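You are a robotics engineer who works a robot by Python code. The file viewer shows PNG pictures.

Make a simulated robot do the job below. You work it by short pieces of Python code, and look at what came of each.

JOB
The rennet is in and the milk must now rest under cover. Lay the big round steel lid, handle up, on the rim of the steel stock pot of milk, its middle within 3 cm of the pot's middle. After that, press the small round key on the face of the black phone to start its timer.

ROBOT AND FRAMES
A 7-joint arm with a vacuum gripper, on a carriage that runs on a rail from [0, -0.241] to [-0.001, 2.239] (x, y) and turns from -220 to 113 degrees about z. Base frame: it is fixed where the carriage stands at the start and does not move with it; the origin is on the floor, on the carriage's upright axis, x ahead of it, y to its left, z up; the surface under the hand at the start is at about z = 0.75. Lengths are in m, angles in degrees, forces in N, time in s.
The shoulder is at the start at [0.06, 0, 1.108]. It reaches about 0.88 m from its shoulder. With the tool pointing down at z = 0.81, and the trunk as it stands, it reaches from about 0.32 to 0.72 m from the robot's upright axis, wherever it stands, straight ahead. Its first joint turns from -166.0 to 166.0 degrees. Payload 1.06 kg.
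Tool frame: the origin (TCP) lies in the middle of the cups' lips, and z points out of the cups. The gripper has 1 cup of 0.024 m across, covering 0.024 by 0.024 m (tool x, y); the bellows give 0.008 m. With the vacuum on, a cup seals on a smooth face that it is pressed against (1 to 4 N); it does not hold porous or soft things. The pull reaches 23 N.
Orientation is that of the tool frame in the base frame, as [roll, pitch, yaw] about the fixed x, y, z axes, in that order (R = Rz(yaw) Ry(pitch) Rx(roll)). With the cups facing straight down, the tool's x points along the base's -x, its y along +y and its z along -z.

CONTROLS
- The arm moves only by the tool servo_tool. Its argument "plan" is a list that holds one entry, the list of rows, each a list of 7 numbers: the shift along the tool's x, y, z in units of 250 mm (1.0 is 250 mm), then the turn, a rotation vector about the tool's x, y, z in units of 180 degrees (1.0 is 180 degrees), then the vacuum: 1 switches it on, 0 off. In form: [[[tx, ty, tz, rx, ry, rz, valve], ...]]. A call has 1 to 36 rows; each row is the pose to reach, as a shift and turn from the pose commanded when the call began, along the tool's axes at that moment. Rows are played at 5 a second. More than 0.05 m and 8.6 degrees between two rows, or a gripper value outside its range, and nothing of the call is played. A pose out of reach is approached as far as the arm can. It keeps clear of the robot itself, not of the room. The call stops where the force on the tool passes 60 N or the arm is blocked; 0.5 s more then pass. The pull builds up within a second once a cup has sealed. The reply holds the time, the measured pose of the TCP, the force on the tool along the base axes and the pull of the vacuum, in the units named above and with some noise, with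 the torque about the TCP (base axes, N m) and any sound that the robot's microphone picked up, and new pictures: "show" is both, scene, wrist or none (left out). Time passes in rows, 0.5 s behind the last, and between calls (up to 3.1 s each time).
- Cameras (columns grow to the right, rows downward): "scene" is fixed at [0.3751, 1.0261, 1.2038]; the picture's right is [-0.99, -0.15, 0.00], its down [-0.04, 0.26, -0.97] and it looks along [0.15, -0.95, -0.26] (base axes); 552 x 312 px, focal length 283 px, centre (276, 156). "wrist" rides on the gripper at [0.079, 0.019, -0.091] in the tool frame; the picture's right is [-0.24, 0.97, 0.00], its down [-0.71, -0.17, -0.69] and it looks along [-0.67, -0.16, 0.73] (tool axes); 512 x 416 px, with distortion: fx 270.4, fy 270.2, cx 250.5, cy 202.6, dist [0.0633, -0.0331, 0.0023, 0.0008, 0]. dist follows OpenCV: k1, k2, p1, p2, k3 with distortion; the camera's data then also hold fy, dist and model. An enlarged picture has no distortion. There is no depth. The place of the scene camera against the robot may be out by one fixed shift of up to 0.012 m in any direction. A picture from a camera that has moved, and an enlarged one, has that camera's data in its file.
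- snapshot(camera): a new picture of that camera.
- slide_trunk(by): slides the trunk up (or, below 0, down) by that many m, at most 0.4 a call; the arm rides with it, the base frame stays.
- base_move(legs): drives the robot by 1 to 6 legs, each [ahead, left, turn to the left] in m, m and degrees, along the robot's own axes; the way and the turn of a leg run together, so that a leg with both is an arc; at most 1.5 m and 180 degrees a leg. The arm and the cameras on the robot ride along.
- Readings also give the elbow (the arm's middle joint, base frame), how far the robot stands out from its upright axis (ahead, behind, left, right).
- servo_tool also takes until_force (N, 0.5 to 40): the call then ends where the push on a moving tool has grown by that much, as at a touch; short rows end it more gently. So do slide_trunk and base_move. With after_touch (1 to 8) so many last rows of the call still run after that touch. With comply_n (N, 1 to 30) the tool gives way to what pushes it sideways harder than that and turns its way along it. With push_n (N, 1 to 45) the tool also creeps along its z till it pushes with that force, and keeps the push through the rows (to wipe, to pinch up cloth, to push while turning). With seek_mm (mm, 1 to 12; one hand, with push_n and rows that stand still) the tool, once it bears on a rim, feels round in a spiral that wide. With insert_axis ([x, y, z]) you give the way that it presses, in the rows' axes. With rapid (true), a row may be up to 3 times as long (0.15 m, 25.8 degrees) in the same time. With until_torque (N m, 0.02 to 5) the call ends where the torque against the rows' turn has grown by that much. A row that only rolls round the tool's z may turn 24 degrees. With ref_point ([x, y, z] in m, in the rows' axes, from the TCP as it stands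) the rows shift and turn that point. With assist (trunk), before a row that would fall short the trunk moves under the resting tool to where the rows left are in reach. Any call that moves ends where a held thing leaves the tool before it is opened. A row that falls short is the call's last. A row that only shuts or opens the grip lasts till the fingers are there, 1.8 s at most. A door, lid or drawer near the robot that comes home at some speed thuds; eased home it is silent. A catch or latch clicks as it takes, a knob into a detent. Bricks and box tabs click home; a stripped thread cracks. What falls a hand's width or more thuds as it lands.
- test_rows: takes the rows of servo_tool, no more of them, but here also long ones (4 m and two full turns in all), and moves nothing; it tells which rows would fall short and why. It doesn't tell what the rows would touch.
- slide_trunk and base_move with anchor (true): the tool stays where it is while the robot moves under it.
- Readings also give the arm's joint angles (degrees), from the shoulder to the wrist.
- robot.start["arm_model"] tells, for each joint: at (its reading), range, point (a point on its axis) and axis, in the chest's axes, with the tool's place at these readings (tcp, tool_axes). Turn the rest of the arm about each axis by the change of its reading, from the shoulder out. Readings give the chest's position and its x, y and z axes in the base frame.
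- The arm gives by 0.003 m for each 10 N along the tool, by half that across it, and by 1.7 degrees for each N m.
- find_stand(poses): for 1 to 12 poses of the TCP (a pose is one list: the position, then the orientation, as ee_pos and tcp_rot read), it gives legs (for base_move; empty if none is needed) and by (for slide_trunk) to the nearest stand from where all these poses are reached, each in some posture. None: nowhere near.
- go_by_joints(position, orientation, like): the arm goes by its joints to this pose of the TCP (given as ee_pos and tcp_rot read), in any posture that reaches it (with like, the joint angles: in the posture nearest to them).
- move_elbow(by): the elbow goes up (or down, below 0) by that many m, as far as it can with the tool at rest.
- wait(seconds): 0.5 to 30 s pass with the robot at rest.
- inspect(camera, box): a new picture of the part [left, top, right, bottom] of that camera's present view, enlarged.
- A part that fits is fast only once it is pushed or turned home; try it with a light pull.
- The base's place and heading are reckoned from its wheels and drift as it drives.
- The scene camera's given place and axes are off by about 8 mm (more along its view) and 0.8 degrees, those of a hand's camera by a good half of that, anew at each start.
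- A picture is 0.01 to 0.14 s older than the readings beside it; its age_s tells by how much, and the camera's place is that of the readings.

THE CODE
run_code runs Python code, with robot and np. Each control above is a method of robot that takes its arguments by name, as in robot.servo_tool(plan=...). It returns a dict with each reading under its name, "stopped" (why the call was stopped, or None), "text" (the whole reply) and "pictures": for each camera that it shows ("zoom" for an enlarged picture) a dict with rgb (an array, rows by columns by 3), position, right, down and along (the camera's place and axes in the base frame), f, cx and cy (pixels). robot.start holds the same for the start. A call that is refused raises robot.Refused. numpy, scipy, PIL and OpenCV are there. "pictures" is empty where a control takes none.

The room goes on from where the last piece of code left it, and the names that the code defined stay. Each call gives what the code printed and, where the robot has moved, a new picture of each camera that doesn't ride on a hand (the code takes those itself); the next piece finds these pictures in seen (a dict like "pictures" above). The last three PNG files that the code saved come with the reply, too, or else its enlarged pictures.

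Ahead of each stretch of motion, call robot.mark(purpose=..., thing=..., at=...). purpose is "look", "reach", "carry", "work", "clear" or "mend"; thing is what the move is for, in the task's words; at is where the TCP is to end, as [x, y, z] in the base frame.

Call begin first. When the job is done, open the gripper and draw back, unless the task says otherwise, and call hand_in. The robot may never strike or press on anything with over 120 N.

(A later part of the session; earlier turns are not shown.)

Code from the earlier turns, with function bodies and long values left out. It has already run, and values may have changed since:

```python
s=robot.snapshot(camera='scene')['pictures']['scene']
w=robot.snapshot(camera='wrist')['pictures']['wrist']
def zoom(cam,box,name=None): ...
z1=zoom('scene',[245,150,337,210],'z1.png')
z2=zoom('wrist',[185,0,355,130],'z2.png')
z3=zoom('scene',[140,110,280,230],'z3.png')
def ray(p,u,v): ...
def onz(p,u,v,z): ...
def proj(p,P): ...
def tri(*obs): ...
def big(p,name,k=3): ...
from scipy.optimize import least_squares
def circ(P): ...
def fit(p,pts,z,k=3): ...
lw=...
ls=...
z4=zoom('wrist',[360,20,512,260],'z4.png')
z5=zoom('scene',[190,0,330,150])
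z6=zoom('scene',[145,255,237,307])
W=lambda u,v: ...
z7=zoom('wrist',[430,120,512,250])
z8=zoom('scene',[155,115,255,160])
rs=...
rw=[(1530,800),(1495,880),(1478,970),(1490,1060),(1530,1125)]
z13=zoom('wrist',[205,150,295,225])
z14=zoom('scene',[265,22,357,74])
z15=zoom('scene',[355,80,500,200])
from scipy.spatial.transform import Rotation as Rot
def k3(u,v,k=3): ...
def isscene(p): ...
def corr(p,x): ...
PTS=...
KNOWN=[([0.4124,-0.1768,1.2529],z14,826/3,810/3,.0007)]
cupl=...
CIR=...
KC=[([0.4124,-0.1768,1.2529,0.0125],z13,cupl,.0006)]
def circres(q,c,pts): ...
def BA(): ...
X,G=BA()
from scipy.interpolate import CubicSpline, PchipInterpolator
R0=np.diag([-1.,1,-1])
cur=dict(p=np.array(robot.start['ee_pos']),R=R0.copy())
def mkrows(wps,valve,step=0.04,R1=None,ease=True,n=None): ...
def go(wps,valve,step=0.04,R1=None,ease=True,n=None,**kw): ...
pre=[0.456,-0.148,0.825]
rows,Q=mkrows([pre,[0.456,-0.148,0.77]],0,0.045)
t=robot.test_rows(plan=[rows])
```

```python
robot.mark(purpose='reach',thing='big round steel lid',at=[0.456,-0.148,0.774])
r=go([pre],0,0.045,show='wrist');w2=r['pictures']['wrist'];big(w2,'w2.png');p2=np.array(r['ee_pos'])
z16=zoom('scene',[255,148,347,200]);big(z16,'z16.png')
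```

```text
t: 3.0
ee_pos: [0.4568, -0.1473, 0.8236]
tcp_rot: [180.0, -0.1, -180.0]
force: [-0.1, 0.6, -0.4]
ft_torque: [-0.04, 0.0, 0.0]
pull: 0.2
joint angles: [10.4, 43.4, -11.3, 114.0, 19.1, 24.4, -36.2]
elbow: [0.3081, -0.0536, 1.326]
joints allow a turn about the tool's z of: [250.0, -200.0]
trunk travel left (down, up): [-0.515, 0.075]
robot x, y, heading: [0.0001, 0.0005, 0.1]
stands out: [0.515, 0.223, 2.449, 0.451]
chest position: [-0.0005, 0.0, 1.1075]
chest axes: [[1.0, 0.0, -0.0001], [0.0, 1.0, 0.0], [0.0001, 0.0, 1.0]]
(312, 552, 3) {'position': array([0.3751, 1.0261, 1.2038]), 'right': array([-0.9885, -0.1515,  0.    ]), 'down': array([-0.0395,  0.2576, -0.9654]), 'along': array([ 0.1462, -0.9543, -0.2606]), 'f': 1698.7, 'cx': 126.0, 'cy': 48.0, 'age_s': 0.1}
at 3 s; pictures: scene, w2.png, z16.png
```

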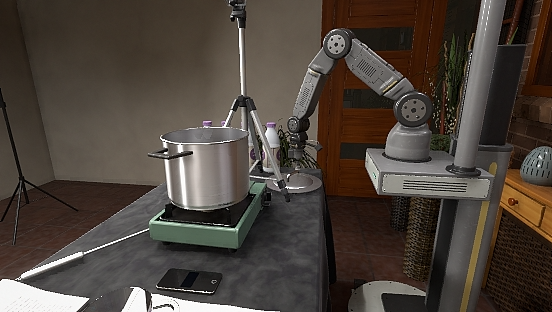

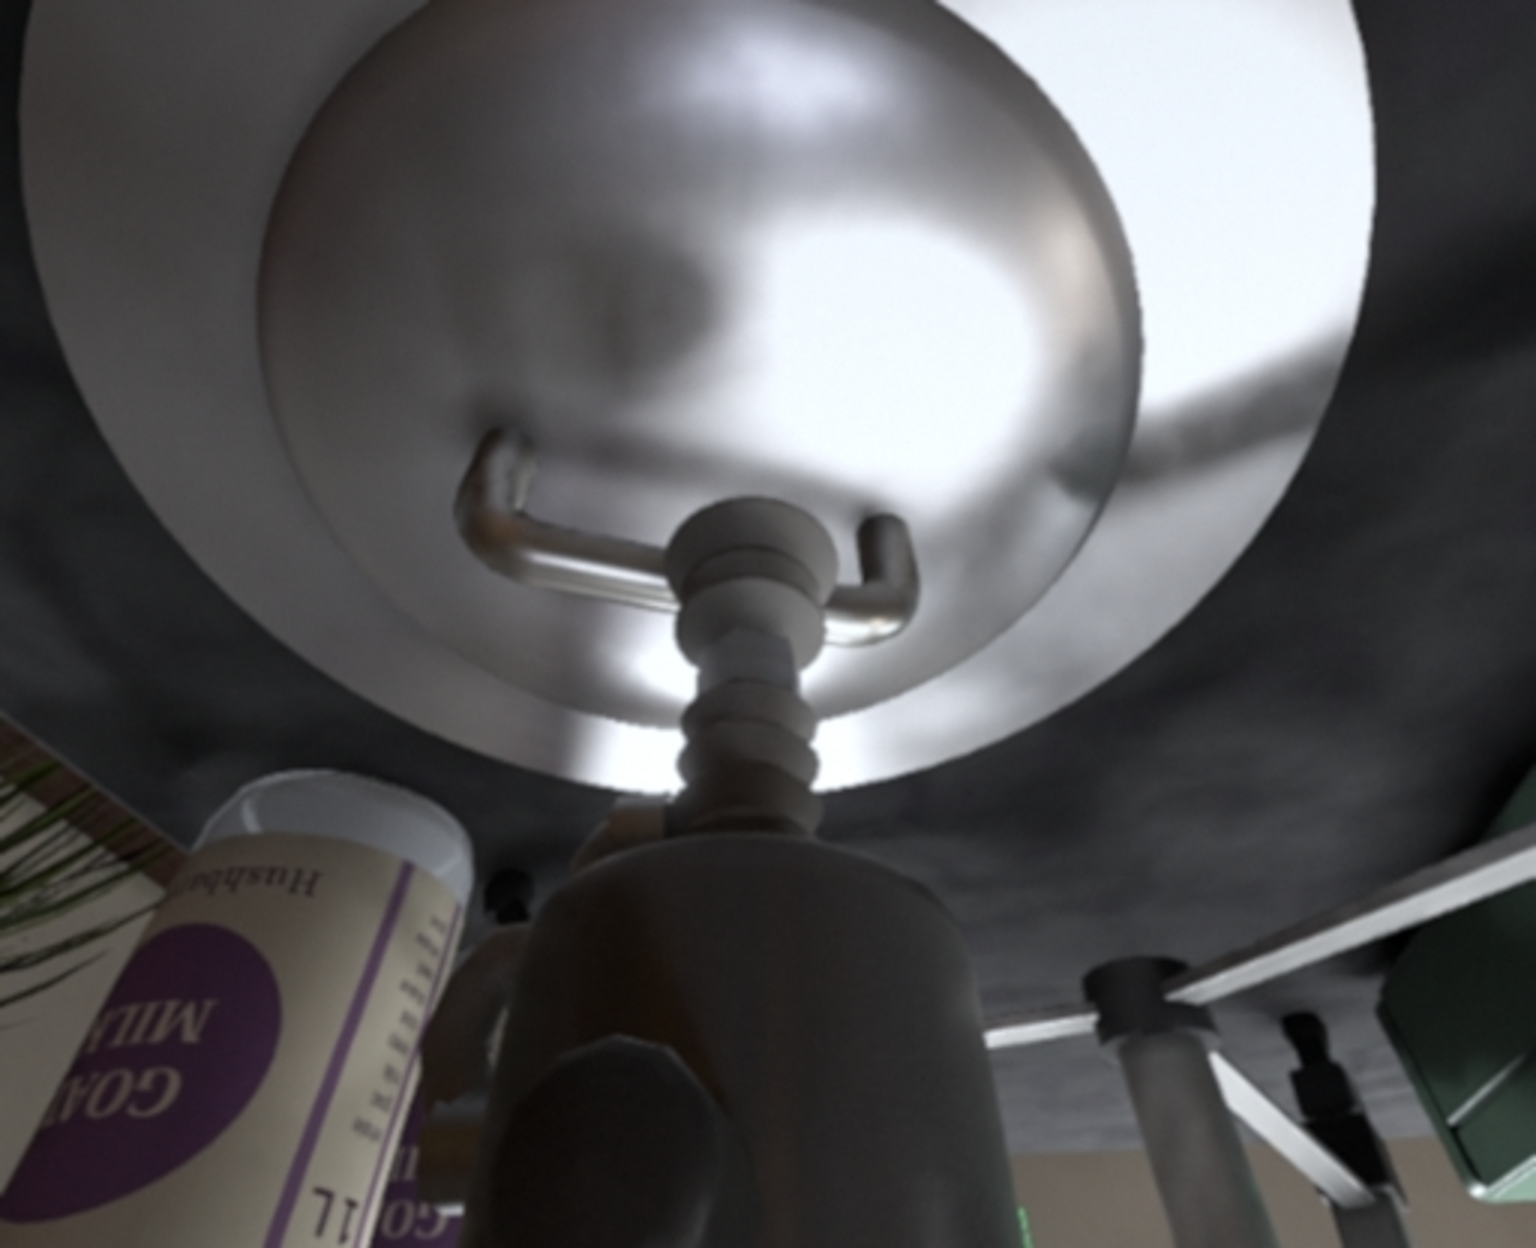

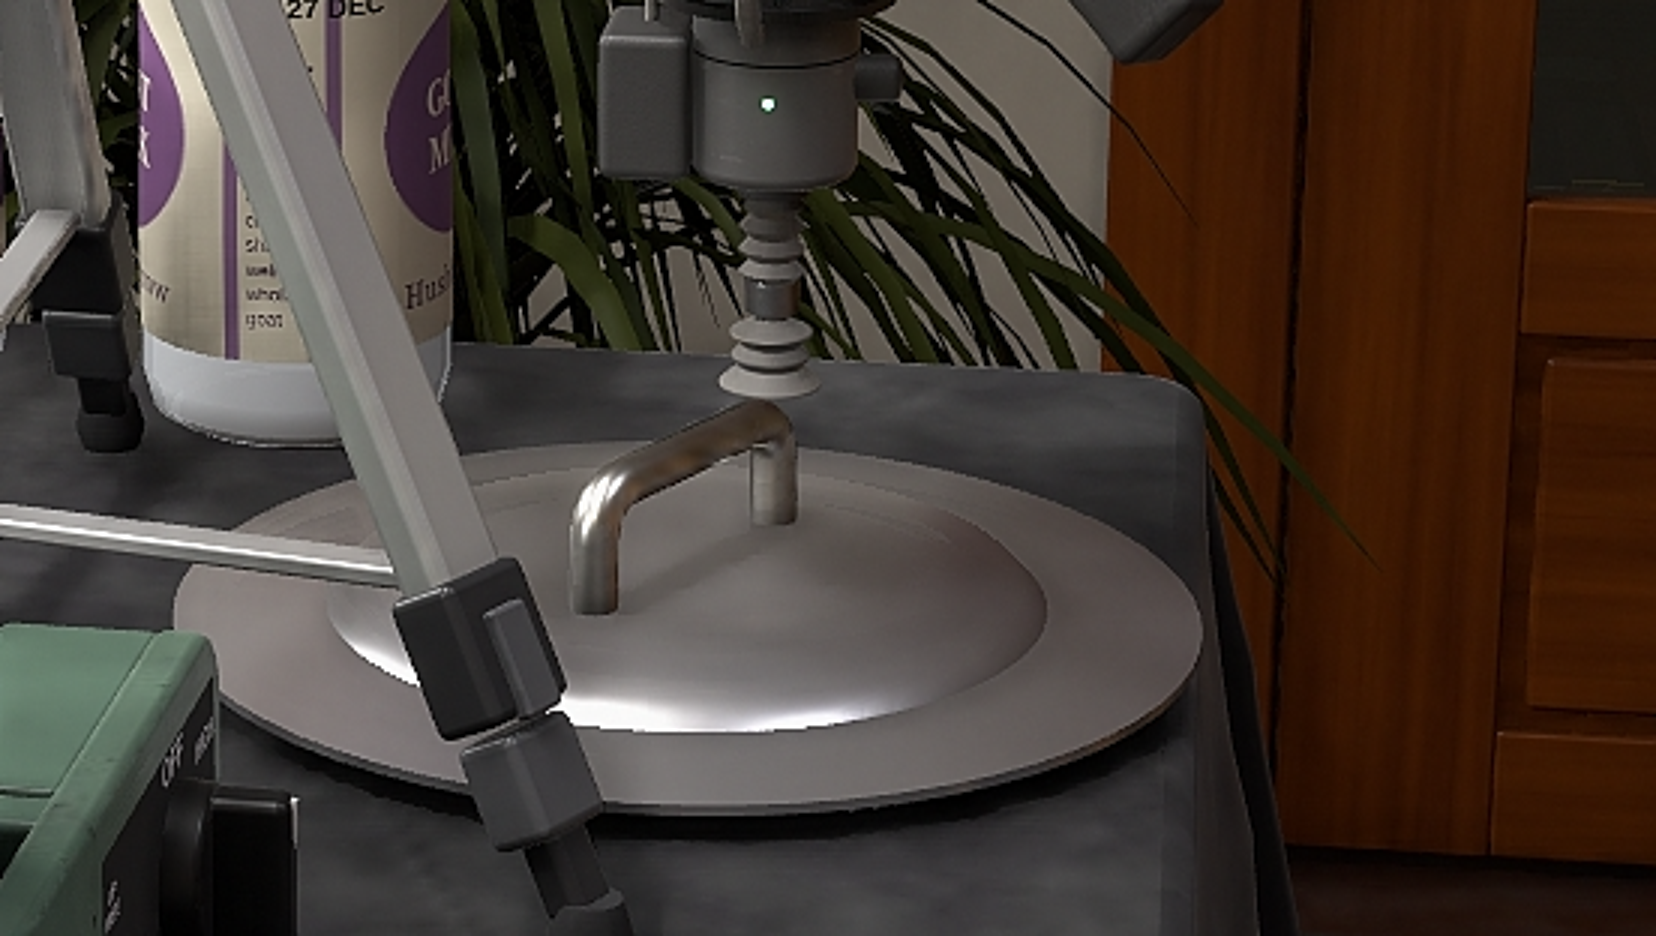

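```python
KNOWN.append((p2,z16,770/3,382/3,.0008))
lw2=[(26,10),(20,130),(45,320),(130,490),(280,652),(450,750),(620,791),(900,778),(1100,690),(1250,550),(1340,380),(1376,170),(1353,10)]
CIR['lid'][1].append((w2,lw2,.0008))
PTS['h1'][1].append((w2,883/3,533/3,.001));PTS['h2'][1].append((w2,505/3,452/3,.001))
PTS['footfar'][1].append((w2,510/3,892/3,.002))
X,G=BA()
hd=G['h1']-G['h2'];hd/=np.linalg.norm(hd);nrm=np.array([-hd[1],hd[0],0]);hm=(G['h1']+G['h2'])/2
print(hm,nrm,(p2-hm)@nrm,(p2-hm)[:2]@hd[:2])
```

```text
rms 0.6658917435815916 scene [ 0.0069 -0.0075 -0.0078] [-0.4453 -0.1994  0.2315] wrist [-0.0003  0.0019  0.0064] [ 0.2689 -0.5741 -0.0295]
h1 [ 0.4959 -0.1289  0.7708] [0.0009 0.0008 0.0012]
h2 [ 0.4576 -0.1991  0.7711] [0.0009 0.0009 0.0013]
hub [ 0.6692 -0.0776  1.1381] [0.0029 0.003  0.0024]
cap1 [ 0.6046 -0.3315  0.9965] [0.0015 0.0026 0.0013]
knob [0.5316 0.0946 0.8119] [0.0018 0.0019 0.0021]
footfar [ 0.6522 -0.2947  0.7537] [0.0028 0.0026 0.0025]
lid [ 0.4781 -0.1642  0.7595  0.1283] [0.0007 0.0005 0.0007 0.0003]
pot [0.6938 0.2589 1.0527 0.1231] [0.002  0.0016 0.0009 0.0005]
[ 0.4768 -0.164   0.7709] [-0.878   0.4786  0.    ] 0.025513322692759185 0.005103352685574089
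at 3 s; pictures: none, as the robot has not moved
```

```python
cur['p']=p2.copy()
robot.mark(purpose='reach',thing='big round steel lid',at=[0.456,-0.152,0.769])
r=go([[0.4562,-0.152,0.80],[0.4562,-0.152,0.761]],1,0.005,ease=False,until_force=3,show='wrist')
w3=r['pictures']['wrist'];big(w3,'w3.png',2)
z17=zoom('scene',[255,148,347,200]);big(z17,'z17.png',2)
```

```text
t: 6.0
ee_pos: [0.4551, -0.1523, 0.7714]
tcp_rot: [180.0, -0.1, -180.0]
force: [0.3, -0.1, 0.6]
ft_torque: [-0.02, -0.01, 0.05]
pull: 22.5
joint angles: [13.8, 51.3, -8.3, 110.9, 20.0, 19.2, -38.0]
elbow: [0.3307, -0.0719, 1.2889]
joints allow a turn about the tool's z of: [250.0, -200.0]
trunk travel left (down, up): [-0.515, 0.075]
robot x, y, heading: [0.0001, 0.0005, 0.1]
stands out: [0.513, 0.223, 2.449, 0.451]
chest position: [-0.0005, 0.0, 1.1074]
chest axes: [[1.0, 0.0, -0.0001], [0.0, 1.0, 0.0], [0.0001, 0.0, 1.0]]
stopped in row 12: the force on the tool changed by as much as was asked; the commanded pose now lies on the row's line, as far along as the tool got
(312, 552, 3) {'position': array([0.3751, 1.0261, 1.2038]), 'right': array([-0.9885, -0.1515,  0.    ]), 'down': array([-0.0395,  0.2576, -0.9654]), 'along': array([ 0.1462, -0.9543, -0.2606]), 'f': 1698.7, 'cx': 126.0, 'cy': 48.0, 'age_s': 0.086}
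at 6 s; pictures: scene, w3.png, z17.png
```

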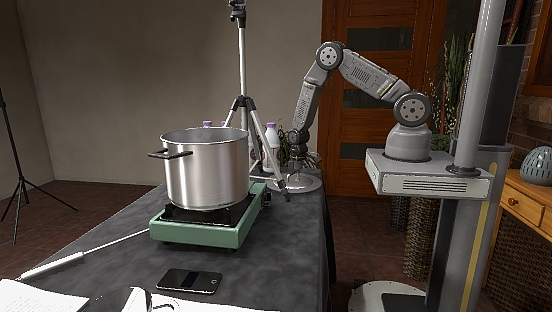

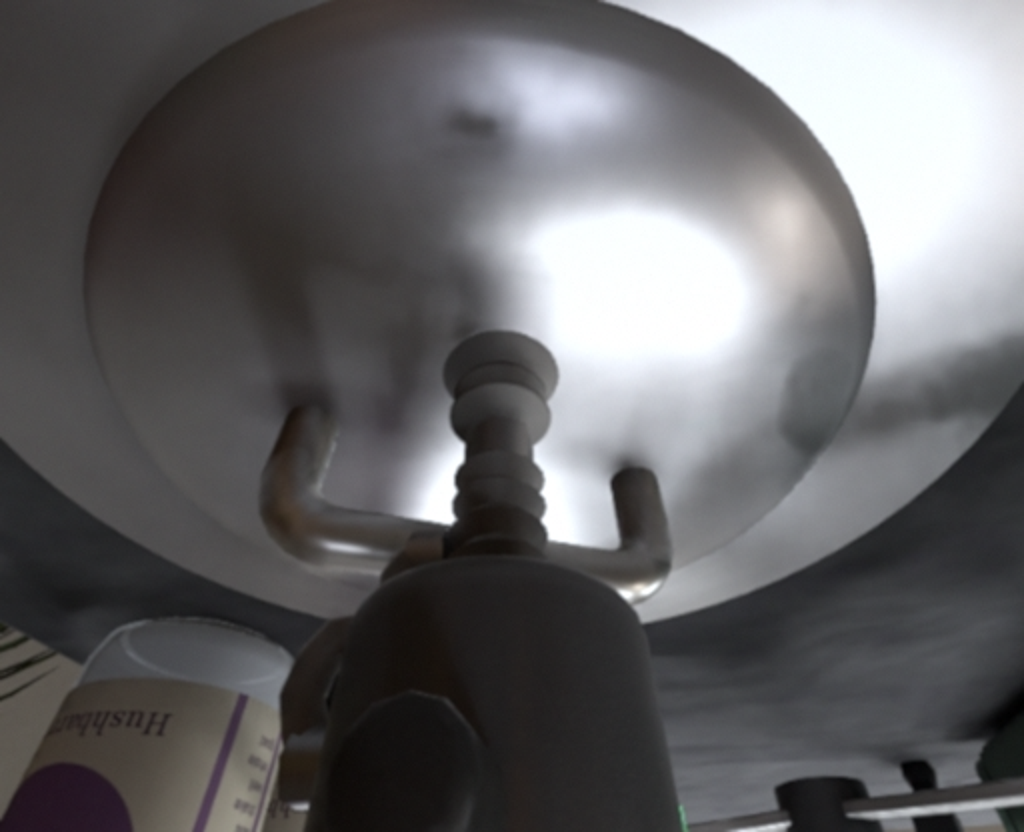

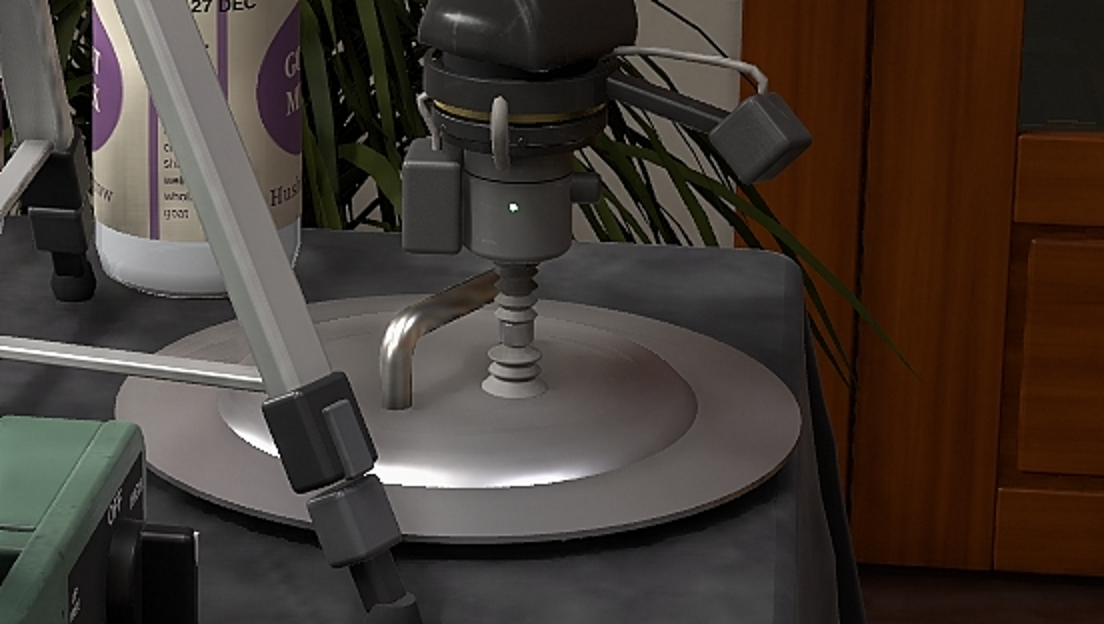

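```python
p3=np.array(r['ee_pos']);off=G['lid'][:3]-p3;print(off)
robot.mark(purpose='carry',thing='big round steel lid',at=[0.671,0.271,1.07])
r=go([[0.453,-0.1523,0.815]],1,0.015,show='wrist')
w4=r['pictures']['wrist'];big(w4,'w4.png',2)
z18=zoom('scene',[255,143,347,195]);big(z18,'z18.png',3)
```

```text
[ 0.023  -0.0119 -0.0119]
t: 7.4
ee_pos: [0.4539, -0.1534, 0.816]
tcp_rot: [179.9, -0.3, -180.0]
force: [1.0, -0.3, -3.6]
ft_torque: [0.04, 0.1, 0.0]
pull: 22.9
joint angles: [12.0, 44.5, -10.5, 113.6, 18.5, 23.7, -36.7]
elbow: [0.3107, -0.0605, 1.3184]
joints allow a turn about the tool's z of: [250.0, -200.0]
trunk travel left (down, up): [-0.515, 0.075]
robot x, y, heading: [0.0001, 0.0005, 0.1]
stands out: [0.513, 0.223, 2.449, 0.451]
chest position: [-0.0005, 0.0, 1.1075]
chest axes: [[1.0, 0.0, -0.0001], [0.0, 1.0, 0.0], [0.0001, 0.0, 1.0]]
(312, 552, 3) {'position': array([0.3751, 1.0261, 1.2038]), 'right': array([-0.9885, -0.1515,  0.    ]), 'down': array([-0.0395,  0.2576, -0.9654]), 'along': array([ 0.1462, -0.9543, -0.2606]), 'f': 1698.7, 'cx': 126.0, 'cy': 78.0, 'age_s': 0.104}
at 7 s; pictures: scene, w4.png, z18.png
```

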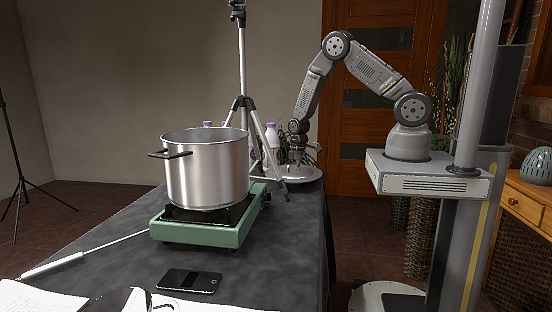

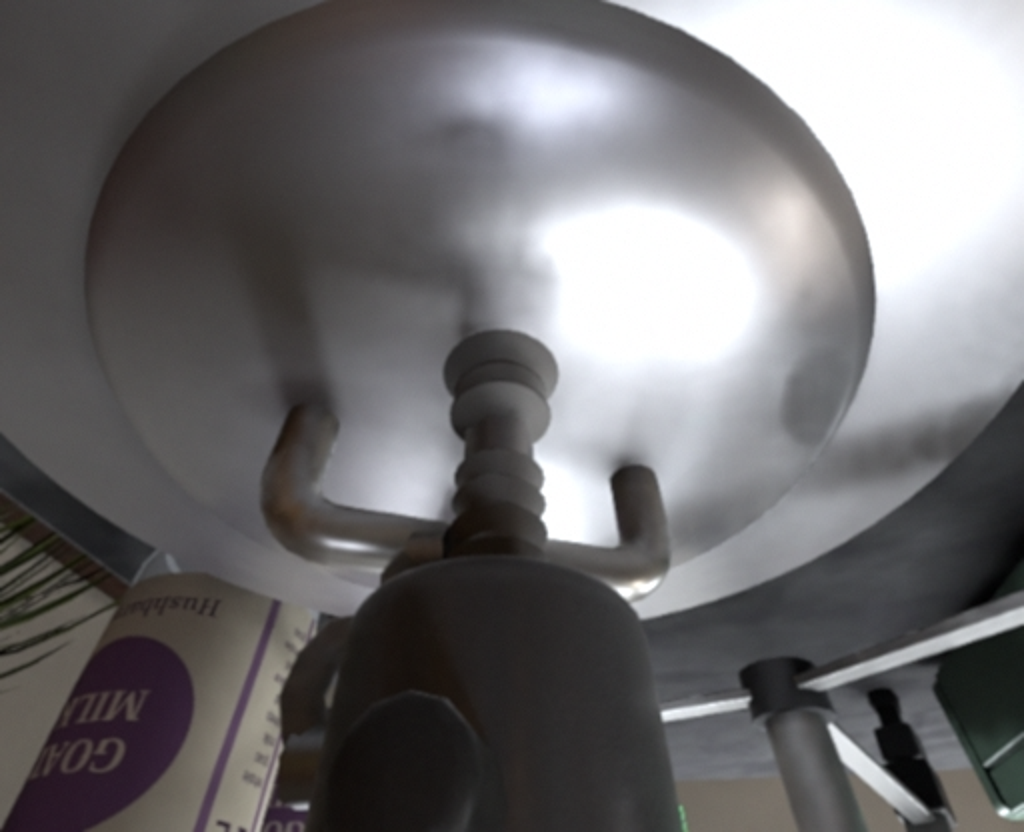

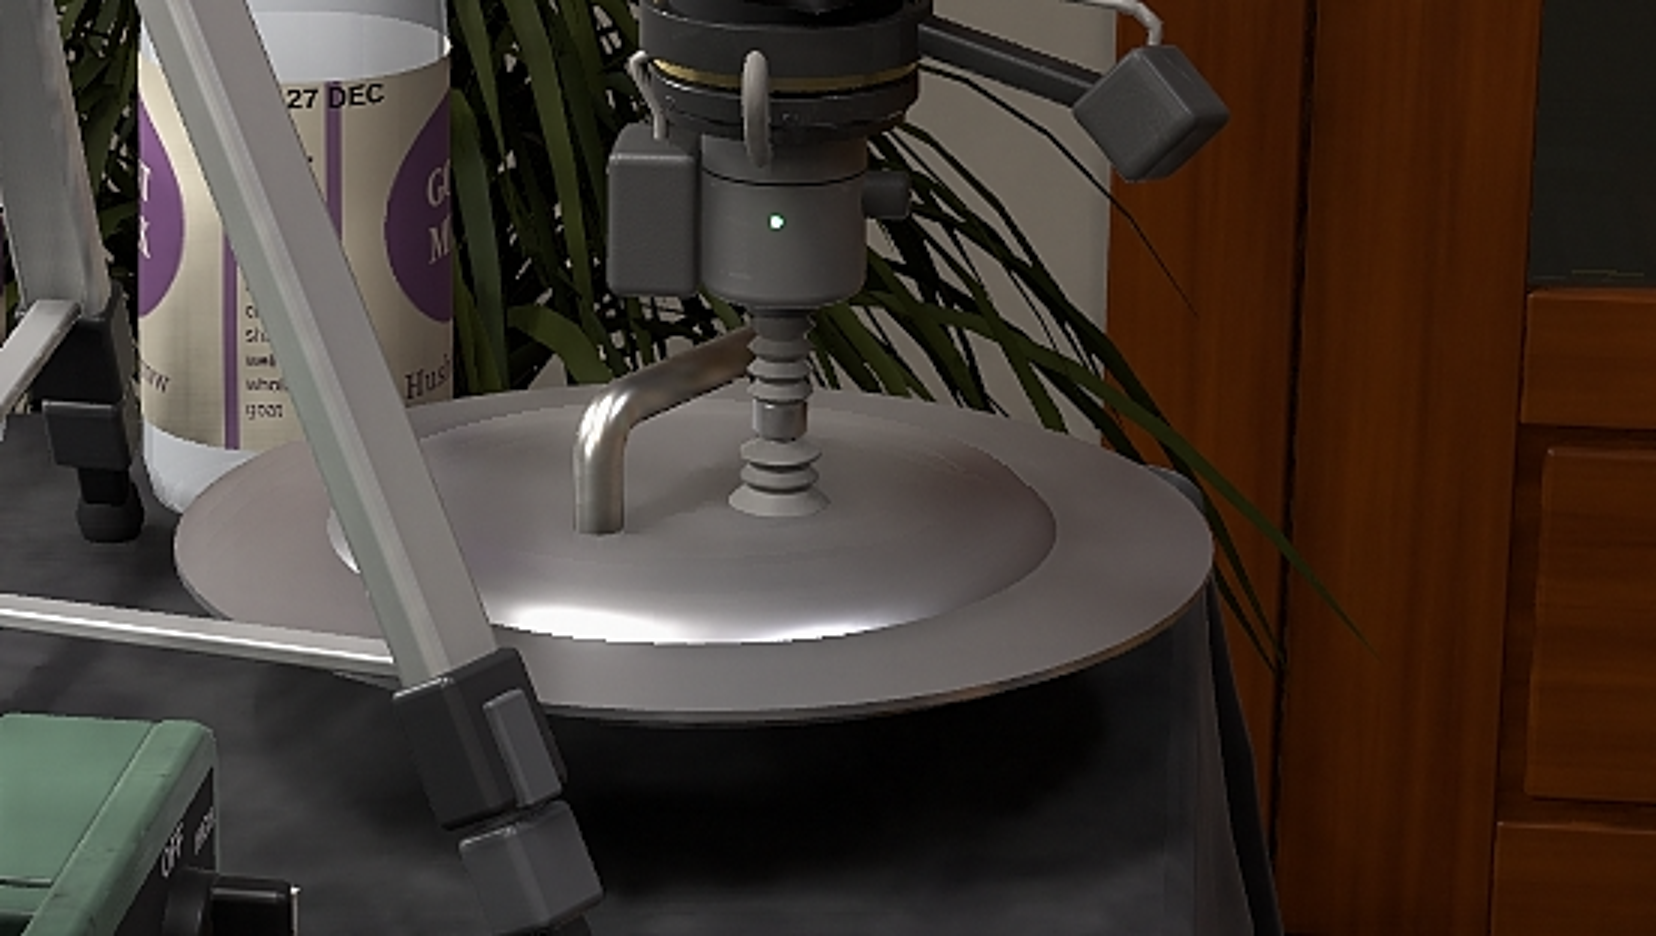

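```python
cur['p']=np.array(r['ee_pos'])
robot.mark(purpose='carry',thing='big round steel lid',at=[0.671,0.271,1.07])
r=go([[0.40,-0.15,1.115]],1,0.035)
assert r['pull']>18 and not r['stopped']
r=robot.base_move(legs=[[0,0.36,0]]);print(r['text'])
w5=robot.snapshot(camera='wrist')['pictures']['wrist'];big(w5,'w5.png',3);p5=np.array(r['ee_pos'])
z19=zoom('scene',[150,60,370,180]);big(z19,'z19.png',3)
```

```text
t: 10.3
ee_pos: [0.401, -0.1499, 1.1147]
tcp_rot: [179.9, -0.3, -180.0]
force: [0.3, 0.5, -4.2]
ft_torque: [0.04, 0.1, 0.02]
pull: 22.8
joint angles: [3.7, 1.7, -20.3, 115.5, 0.7, 63.2, -24.3]
elbow: [0.1046, -0.0165, 1.4365]
joints allow a turn about the tool's z of: [190.0, -140.0]
trunk travel left (down, up): [-0.515, 0.075]
robot x, y, heading: [0.0001, 0.0005, 0.1]
stands out: [0.454, 0.223, 2.449, 0.451]
chest position: [-0.0004, -0.0001, 1.1074]
chest axes: [[1.0, 0.0, -0.0002], [0.0, 1.0, 0.0001], [0.0002, -0.0001, 1.0]]
t: 12.8
ee_pos: [0.4008, 0.2152, 1.1154]
tcp_rot: [179.9, -0.3, -180.0]
force: [0.3, 0.0, -3.6]
ft_torque: [0.0, 0.09, 0.02]
pull: 22.8
joint angles: [3.7, 1.7, -20.3, 115.5, 0.7, 63.2, -24.3]
elbow: [0.1057, 0.3497, 1.4365]
trunk travel left (down, up): [-0.515, 0.075]
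robot x, y, heading: [-0.0005, 0.3643, -0.0]
stands out: [0.454, 0.223, 2.085, 0.815]
chest position: [0.0007, 0.3625, 1.1087]
chest axes: [[1.0, 0.0, -0.0002], [0.0, 1.0, -0.0002], [0.0002, 0.0002, 1.0]]
(312, 552, 3) {'position': array([0.3751, 1.0261, 1.2038]), 'right': array([-0.9885, -0.1515,  0.    ]), 'down': array([-0.0395,  0.2576, -0.9654]), 'along': array([ 0.1462, -0.9543, -0.2606]), 'f': 710.4, 'cx': 316.1, 'cy': 246.3, 'age_s': 0.077}
at 13 s; pictures: scene, w5.png, z19.png
```

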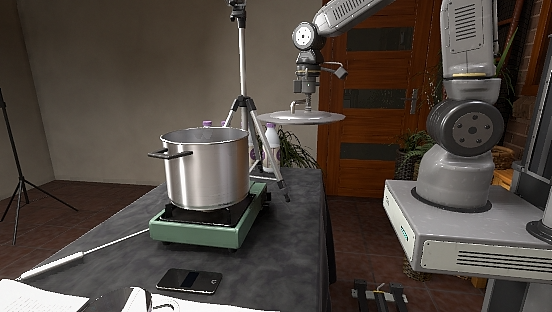

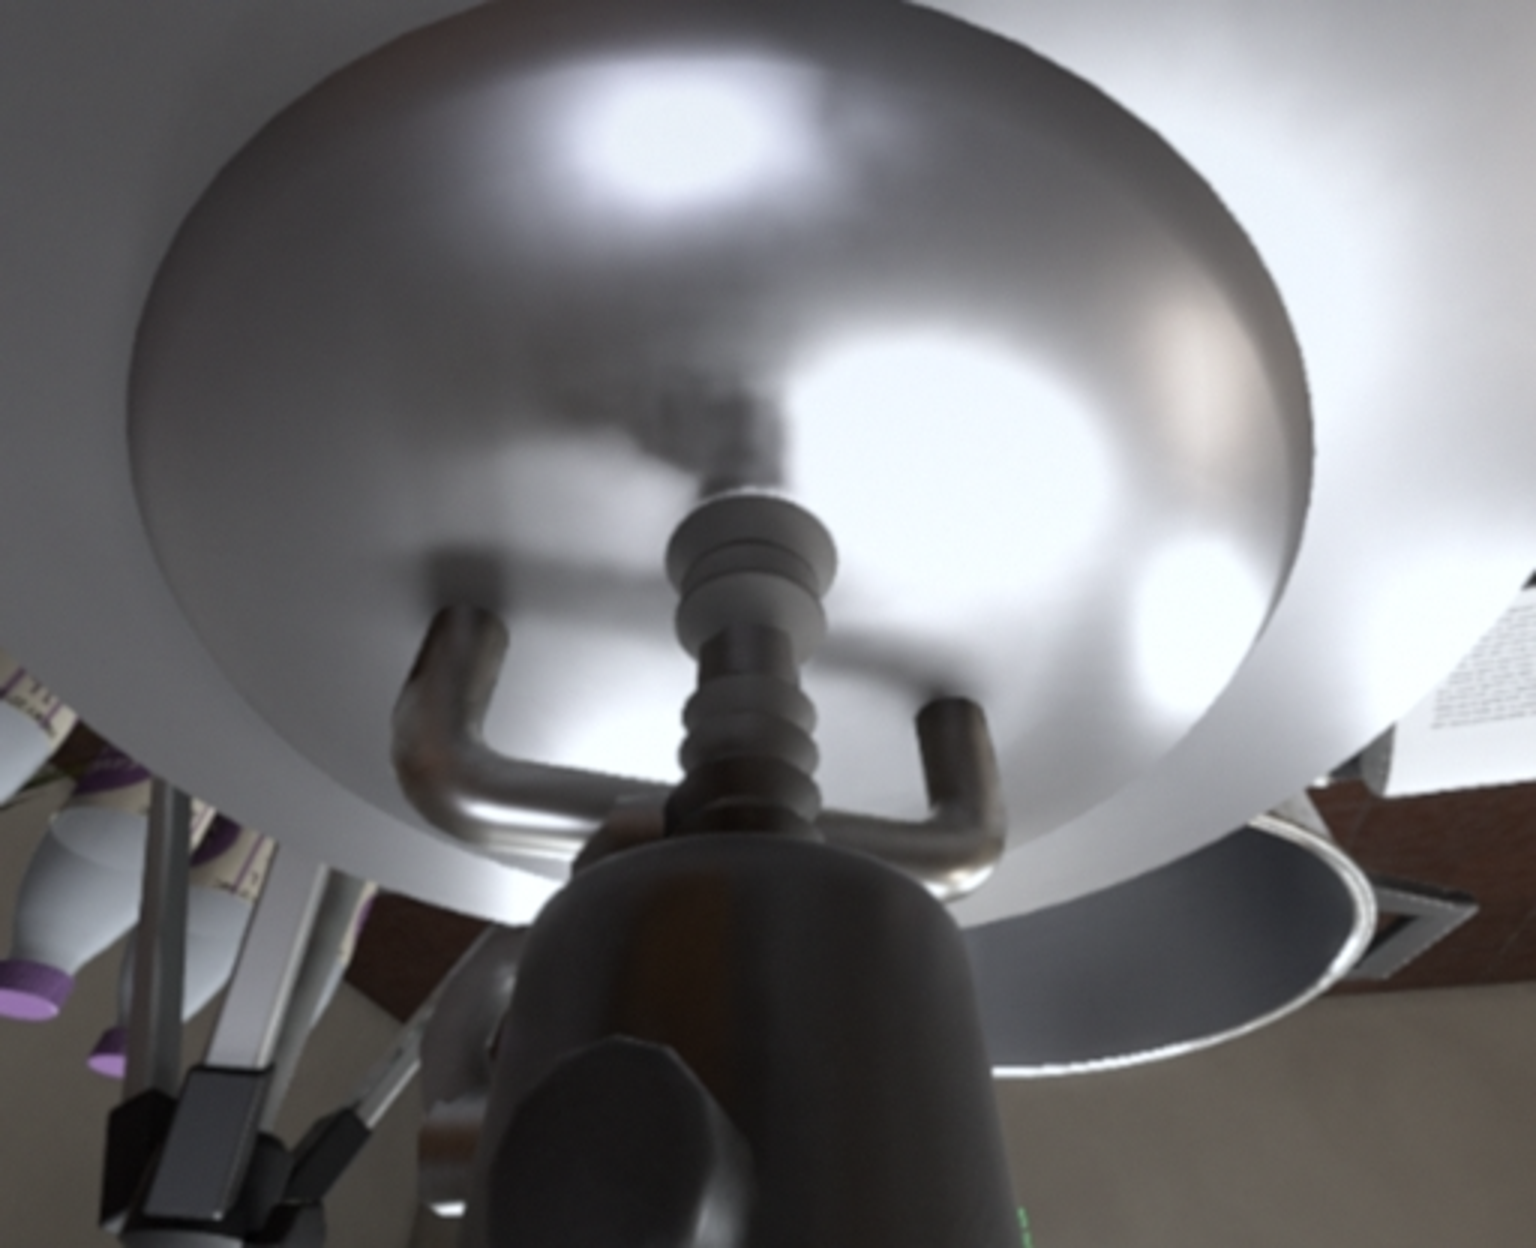

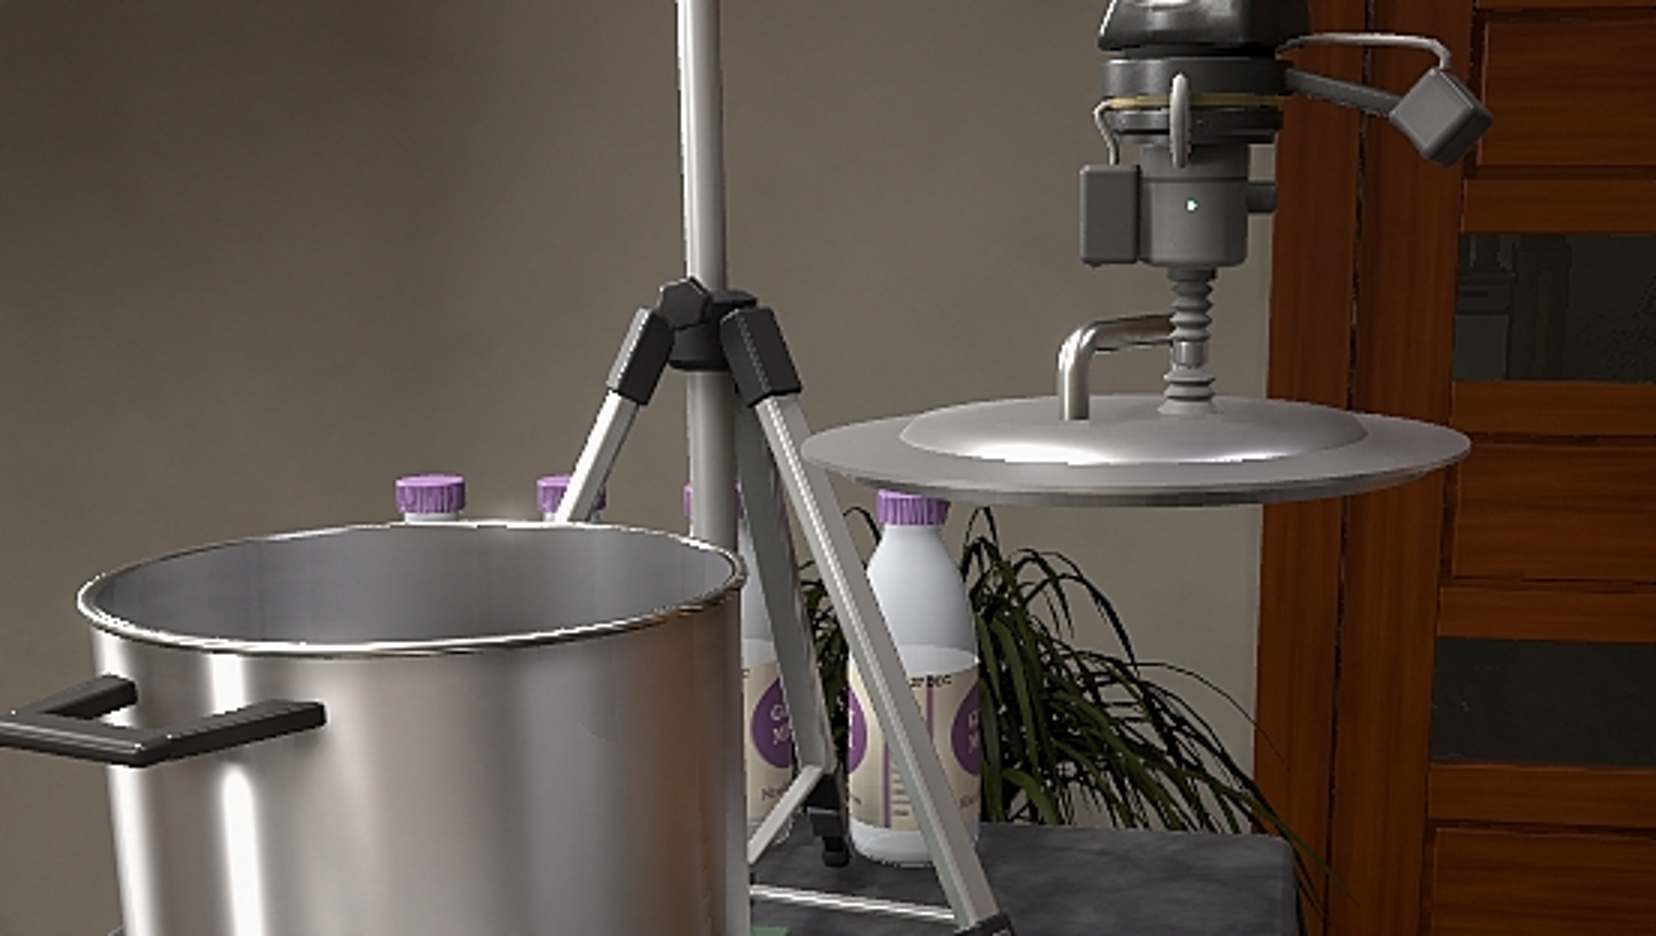

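```python
z20=zoom('wrist',[325,255,500,375]);big(z20,'z20.png',3)
z21=zoom('scene',[252,85,352,141]);big(z21,'z21.png',3)
```

```text
(416, 512, 3) {'position': array([0.3224, 0.2327, 1.2071]), 'right': array([ 0.2356,  0.9719, -0.0005]), 'down': array([ 0.7107, -0.172 ,  0.6821]), 'along': array([ 0.6629, -0.161 , -0.7312]), 'f': 819.3, 'cx': -220.0, 'cy': -122.9, 'age_s': 0.102}
(312, 552, 3) {'position': array([0.3751, 1.0261, 1.2038]), 'right': array([-0.9885, -0.1515,  0.    ]), 'down': array([-0.0395,  0.2576, -0.9654]), 'along': array([ 0.1462, -0.9543, -0.2606]), 'f': 1562.8, 'cx': 132.5, 'cy': 393.4, 'age_s': 0.077}
at 13 s; pictures: z20.png, z21.png
```

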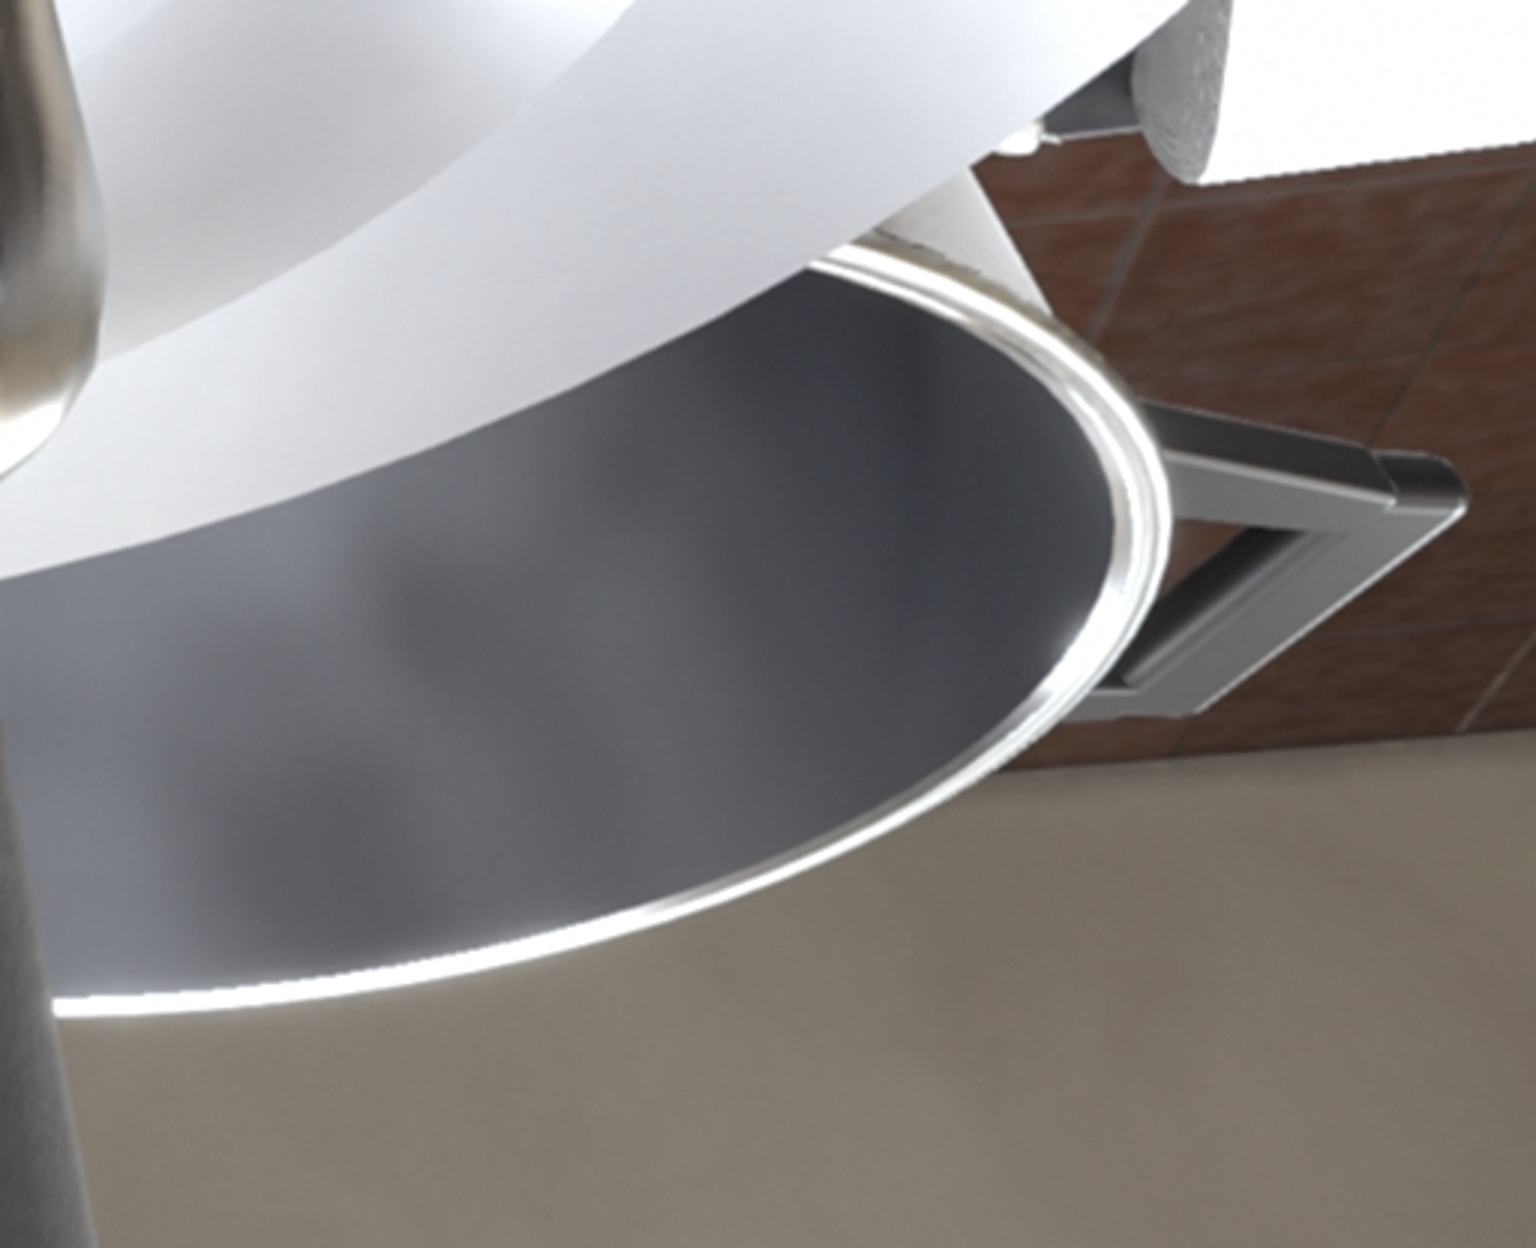

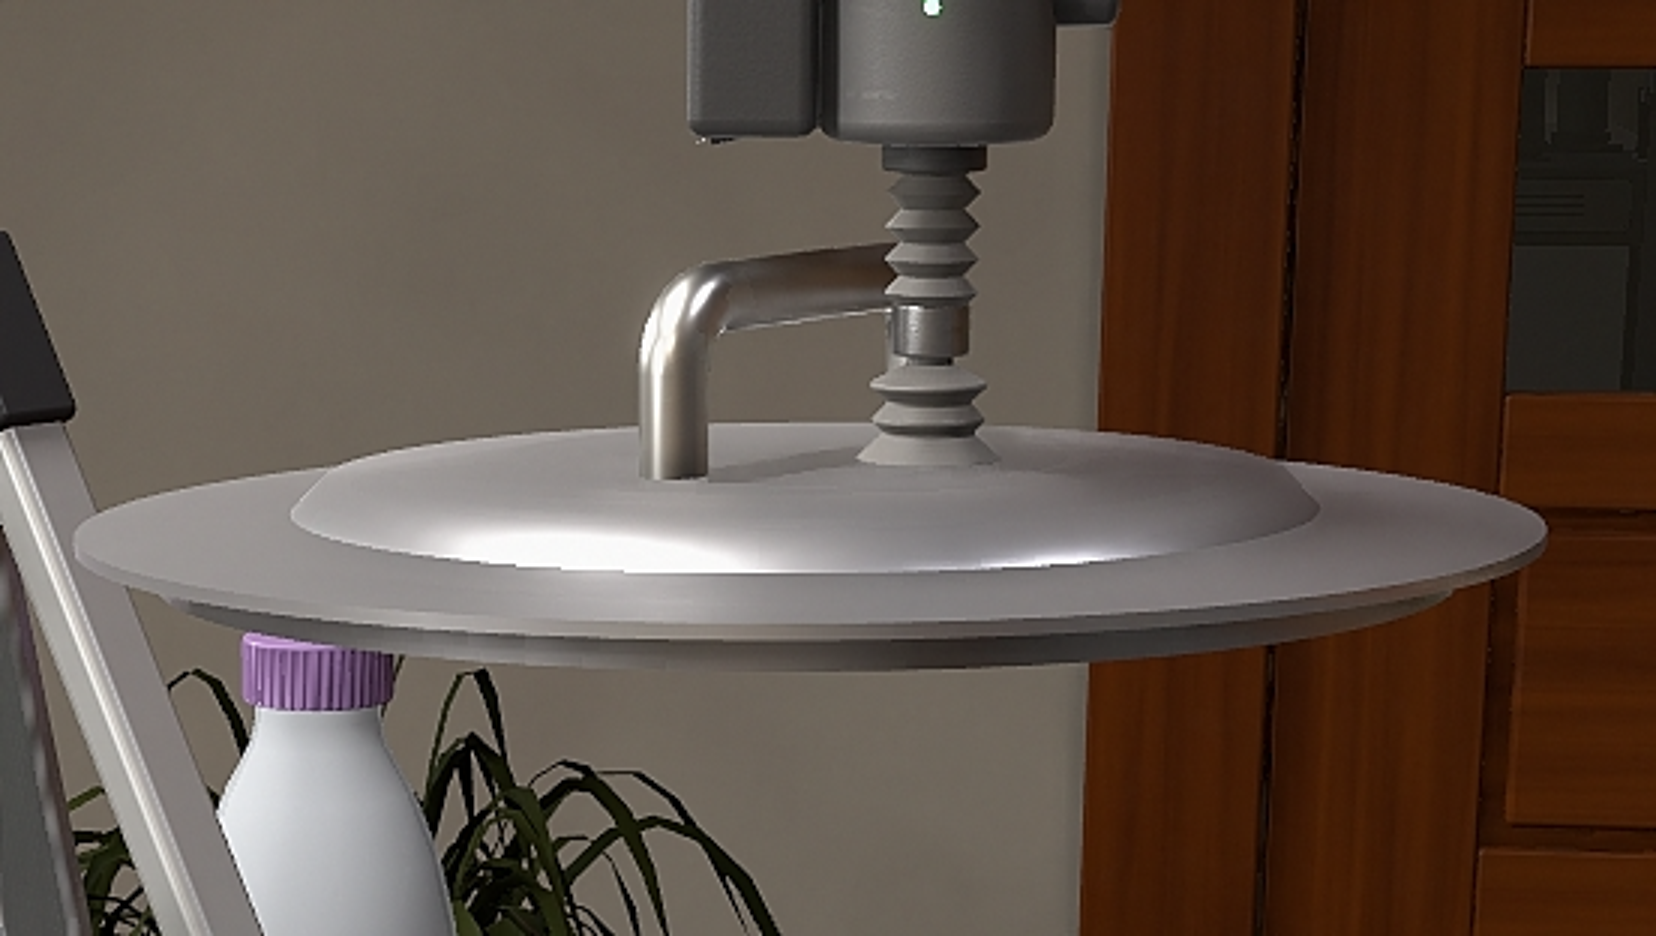

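```python
for p in (w5,z20): p['moved']=True
_corr=corr
def corr2(p,x):
    q=_corr(p,x)
    if p.get('moved'): q['position']=q['position']+np.r_[x[12:14],0]
    return q
def torres(q,c,pts):
    t=np.linspace(0,2*np.pi,4001);C=np.c_[c[0]+c[3]*np.cos(t),c[1]+c[3]*np.sin(t),np.full_like(t,c[2])];out=[]
    for u,v in pts:
        o,d=ray(q,u/3,v/3);m=np.linalg.norm(np.cross(C-o,d),axis=1).min();P=o+d*(c[2]-o[2])/d[2]
        out.append(m*np.sign(np.hypot(P[0]-c[0],P[1]-c[1])-c[3])-c[4])
    return np.array(out)
TOR=[(z8,[(86,470),(100,440),(150,411),(250,375),(400,341),(600,312),(750,299),(1300,304),(1400,320),(1500,348),(1550,376),(1564,408),(1555,438),(110,515),(200,553),(400,587),(600,597),(800,594),(1000,579),(1200,553),(1400,509)],.0005),
 (z20,[(900,240),(1000,282),(1080,335),(1140,402),(1171,510),(1150,610),(1090,692),(1000,768),(880,838),(700,908),(500,966),(300,1002),(100,1016)],.0006),
 (z7,[(1535,760),(1490,830),(1462,910),(1456,990),(1470,1060),(1500,1115),(1535,1146)],.001)]
KNOWN2=[(p5,z21,928/3,457/3,.001)]
HELD=[(p5,z21,[(74,543),(1548,528)],.0003)]
PTS['cap1'][1].append((w5,22/3,1004/3,.003))
PTS['ph']=([.72,.425,1.03],[(z20,1459/3,510/3,.0015),(z8,220/3,793/3,.0015)])
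def BA2():
    cir={'lid':CIR['lid']}
    x0=np.r_[X[:12],0,0,[.694,.259,1.053,.123,.003],np.concatenate([v[0] for v in cir.values()]),np.concatenate([v[0] for v in PTS.values()])]
    def res(x):
        r=list(x[:14]/np.array([.008,.008,.012,.012,.012,.012,.003,.003,.005,.007,.007,.007,.0015,.005]));od=np.r_[x[12:14],0]
        def pr(P,p,u,v,sg):
            q=corr2(p,x);d=(np.array(P)-q['position'])@q['along'];return list((proj(q,P)[0]-[u,v])*d/q['f']/sg)
        for p,pts,sg in TOR:r+=list(torres(corr2(p,x),x[14:19],pts)/sg)
        r.append((x[18]-.003)/.0005)
        for p,pts,sg in cir['lid'][1]:r+=list(circres(corr2(p,x),x[19:23],pts)/sg)
        i=23
        for n,(ini,obs) in PTS.items():
            for o in obs:r+=pr(x[i:i+3],*o)
            i+=3
        for k in KNOWN:r+=pr(*k)
        for k in KNOWN2:r+=pr(k[0]+od,*k[1:])
        for P,p,pts,sg in HELD:r+=list(circres(corr2(p,x),np.r_[P+od+x[19:22]-p3,x[22]],pts)/sg)
        for c,p,pts,sg in KC:r+=list(circres(corr2(p,x),c,pts)/sg)
        return np.array(r)
    so=least_squares(res,x0,x_scale=0.01);x=so.x;sd=np.sqrt(np.diag(np.linalg.inv(so.jac.T@so.jac)))
    print('rms',np.sqrt(np.mean(so.fun**2)),'scene',x[:3],np.degrees(x[3:6]),'wrist',x[6:9],np.degrees(x[9:12]),'odo',x[12:14],sd[12:14])
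    print('pot',x[14:19],sd[14:19],'in odo frame',x[14:16]-x[12:14]);print('lid',x[19:23],'off',x[19:22]-p3)
    out={};i=23
    for n in PTS:out[n]=x[i:i+3];print(n,x[i:i+3],sd[i:i+3]);i+=3
    return x,out
X2,G2=BA2()
sk=[(170,605),(240,628),(400,655),(600,668),(800,672),(1000,665),(1200,649),(1350,626),(1445,597)]
for dz in(-.019,-.021,-.023): print(dz,fit(corr2(z21,X2),sk,p5[2]+dz))
```

```text
rms 2.658291131519772 scene [ 0.023 -0.008 -0.009] [-0.4788 -0.9693 -0.0478] wrist [0.002  0.0017 0.0047] [ 0.1905 -1.8047  1.3093] odo [-0.0034 -0.0034] [0.0011 0.0008]
pot [0.6949 0.2486 1.0496 0.1253 0.0021] [0.0014 0.0013 0.0006 0.0005 0.0002] in odo frame [0.6982 0.252 ]
lid [ 0.4782 -0.1655  0.7592  0.1293] off [ 0.0231 -0.0132 -0.0122]
h1 [ 0.497  -0.1306  0.7702] [0.0008 0.0008 0.0011]
h2 [ 0.4573 -0.2005  0.7701] [0.0008 0.0009 0.0012]
hub [ 0.6724 -0.0851  1.1381] [0.0029 0.0029 0.0024]
cap1 [ 0.6111 -0.3213  0.9978] [0.0013 0.0026 0.0012]
knob [0.535  0.0896 0.8115] [0.0017 0.0018 0.002 ]
footfar [ 0.6545 -0.3052  0.7496] [0.0027 0.0027 0.0025]
ph [0.7176 0.4276 1.0313] [0.0024 0.0019 0.0013]
-0.019 [0.4258 0.2052 0.115  0.0019]
-0.021 [0.4271 0.1912 0.117  0.0019]
-0.023 [0.4283 0.1771 0.1189 0.0019]
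at 13 s; pictures: none, as the robot has not moved
```

```python
print(proj(corr(w5,X),[G['cap1'],[0.7368,-0.335,0.9964]])*3)
PTS['cap1'][1].pop()
X2,G2=BA2()
for dz in(-.019,-.021,-.023): print(dz,fit(corr2(z21,X2),sk,p5[2]+dz))
```

```text
[[-171.0039  907.634 ]
 [  26.4837 1011.6126]]
rms 0.6656073866549094 scene [ 0.0098 -0.0041 -0.0074] [-0.2931 -0.3349  0.1432] wrist [-0.0007  0.0018  0.0051] [ 0.148  -0.3424 -0.3163] odo [ 0.0014 -0.0002] [0.0012 0.0009]
pot [0.6918 0.2622 1.0515 0.1225 0.0025] [0.0015 0.0014 0.0006 0.0005 0.0002] in odo frame [0.6904 0.2624]
lid [ 0.4783 -0.1641  0.7597  0.129 ] off [ 0.0232 -0.0118 -0.0117]
h1 [ 0.4959 -0.1285  0.771 ] [0.0008 0.0008 0.0011]
h2 [ 0.4579 -0.1993  0.7713] [0.0008 0.0009 0.0012]
hub [ 0.6692 -0.0754  1.1382] [0.0029 0.0029 0.0024]
cap1 [ 0.6053 -0.3306  0.997 ] [0.0013 0.0025 0.0012]
knob [0.5306 0.0957 0.8118] [0.0017 0.0019 0.002 ]
footfar [ 0.6528 -0.2935  0.7549] [0.0027 0.0026 0.0024]
ph [0.7132 0.4415 1.033 ] [0.0024 0.002  0.0013]
-0.019 [0.4281 0.2197 0.1124 0.0019]
-0.021 [0.4292 0.2053 0.1144 0.0019]
-0.023 [0.4304 0.191  0.1164 0.002 ]
at 13 s; pictures: none, as the robot has not moved
```

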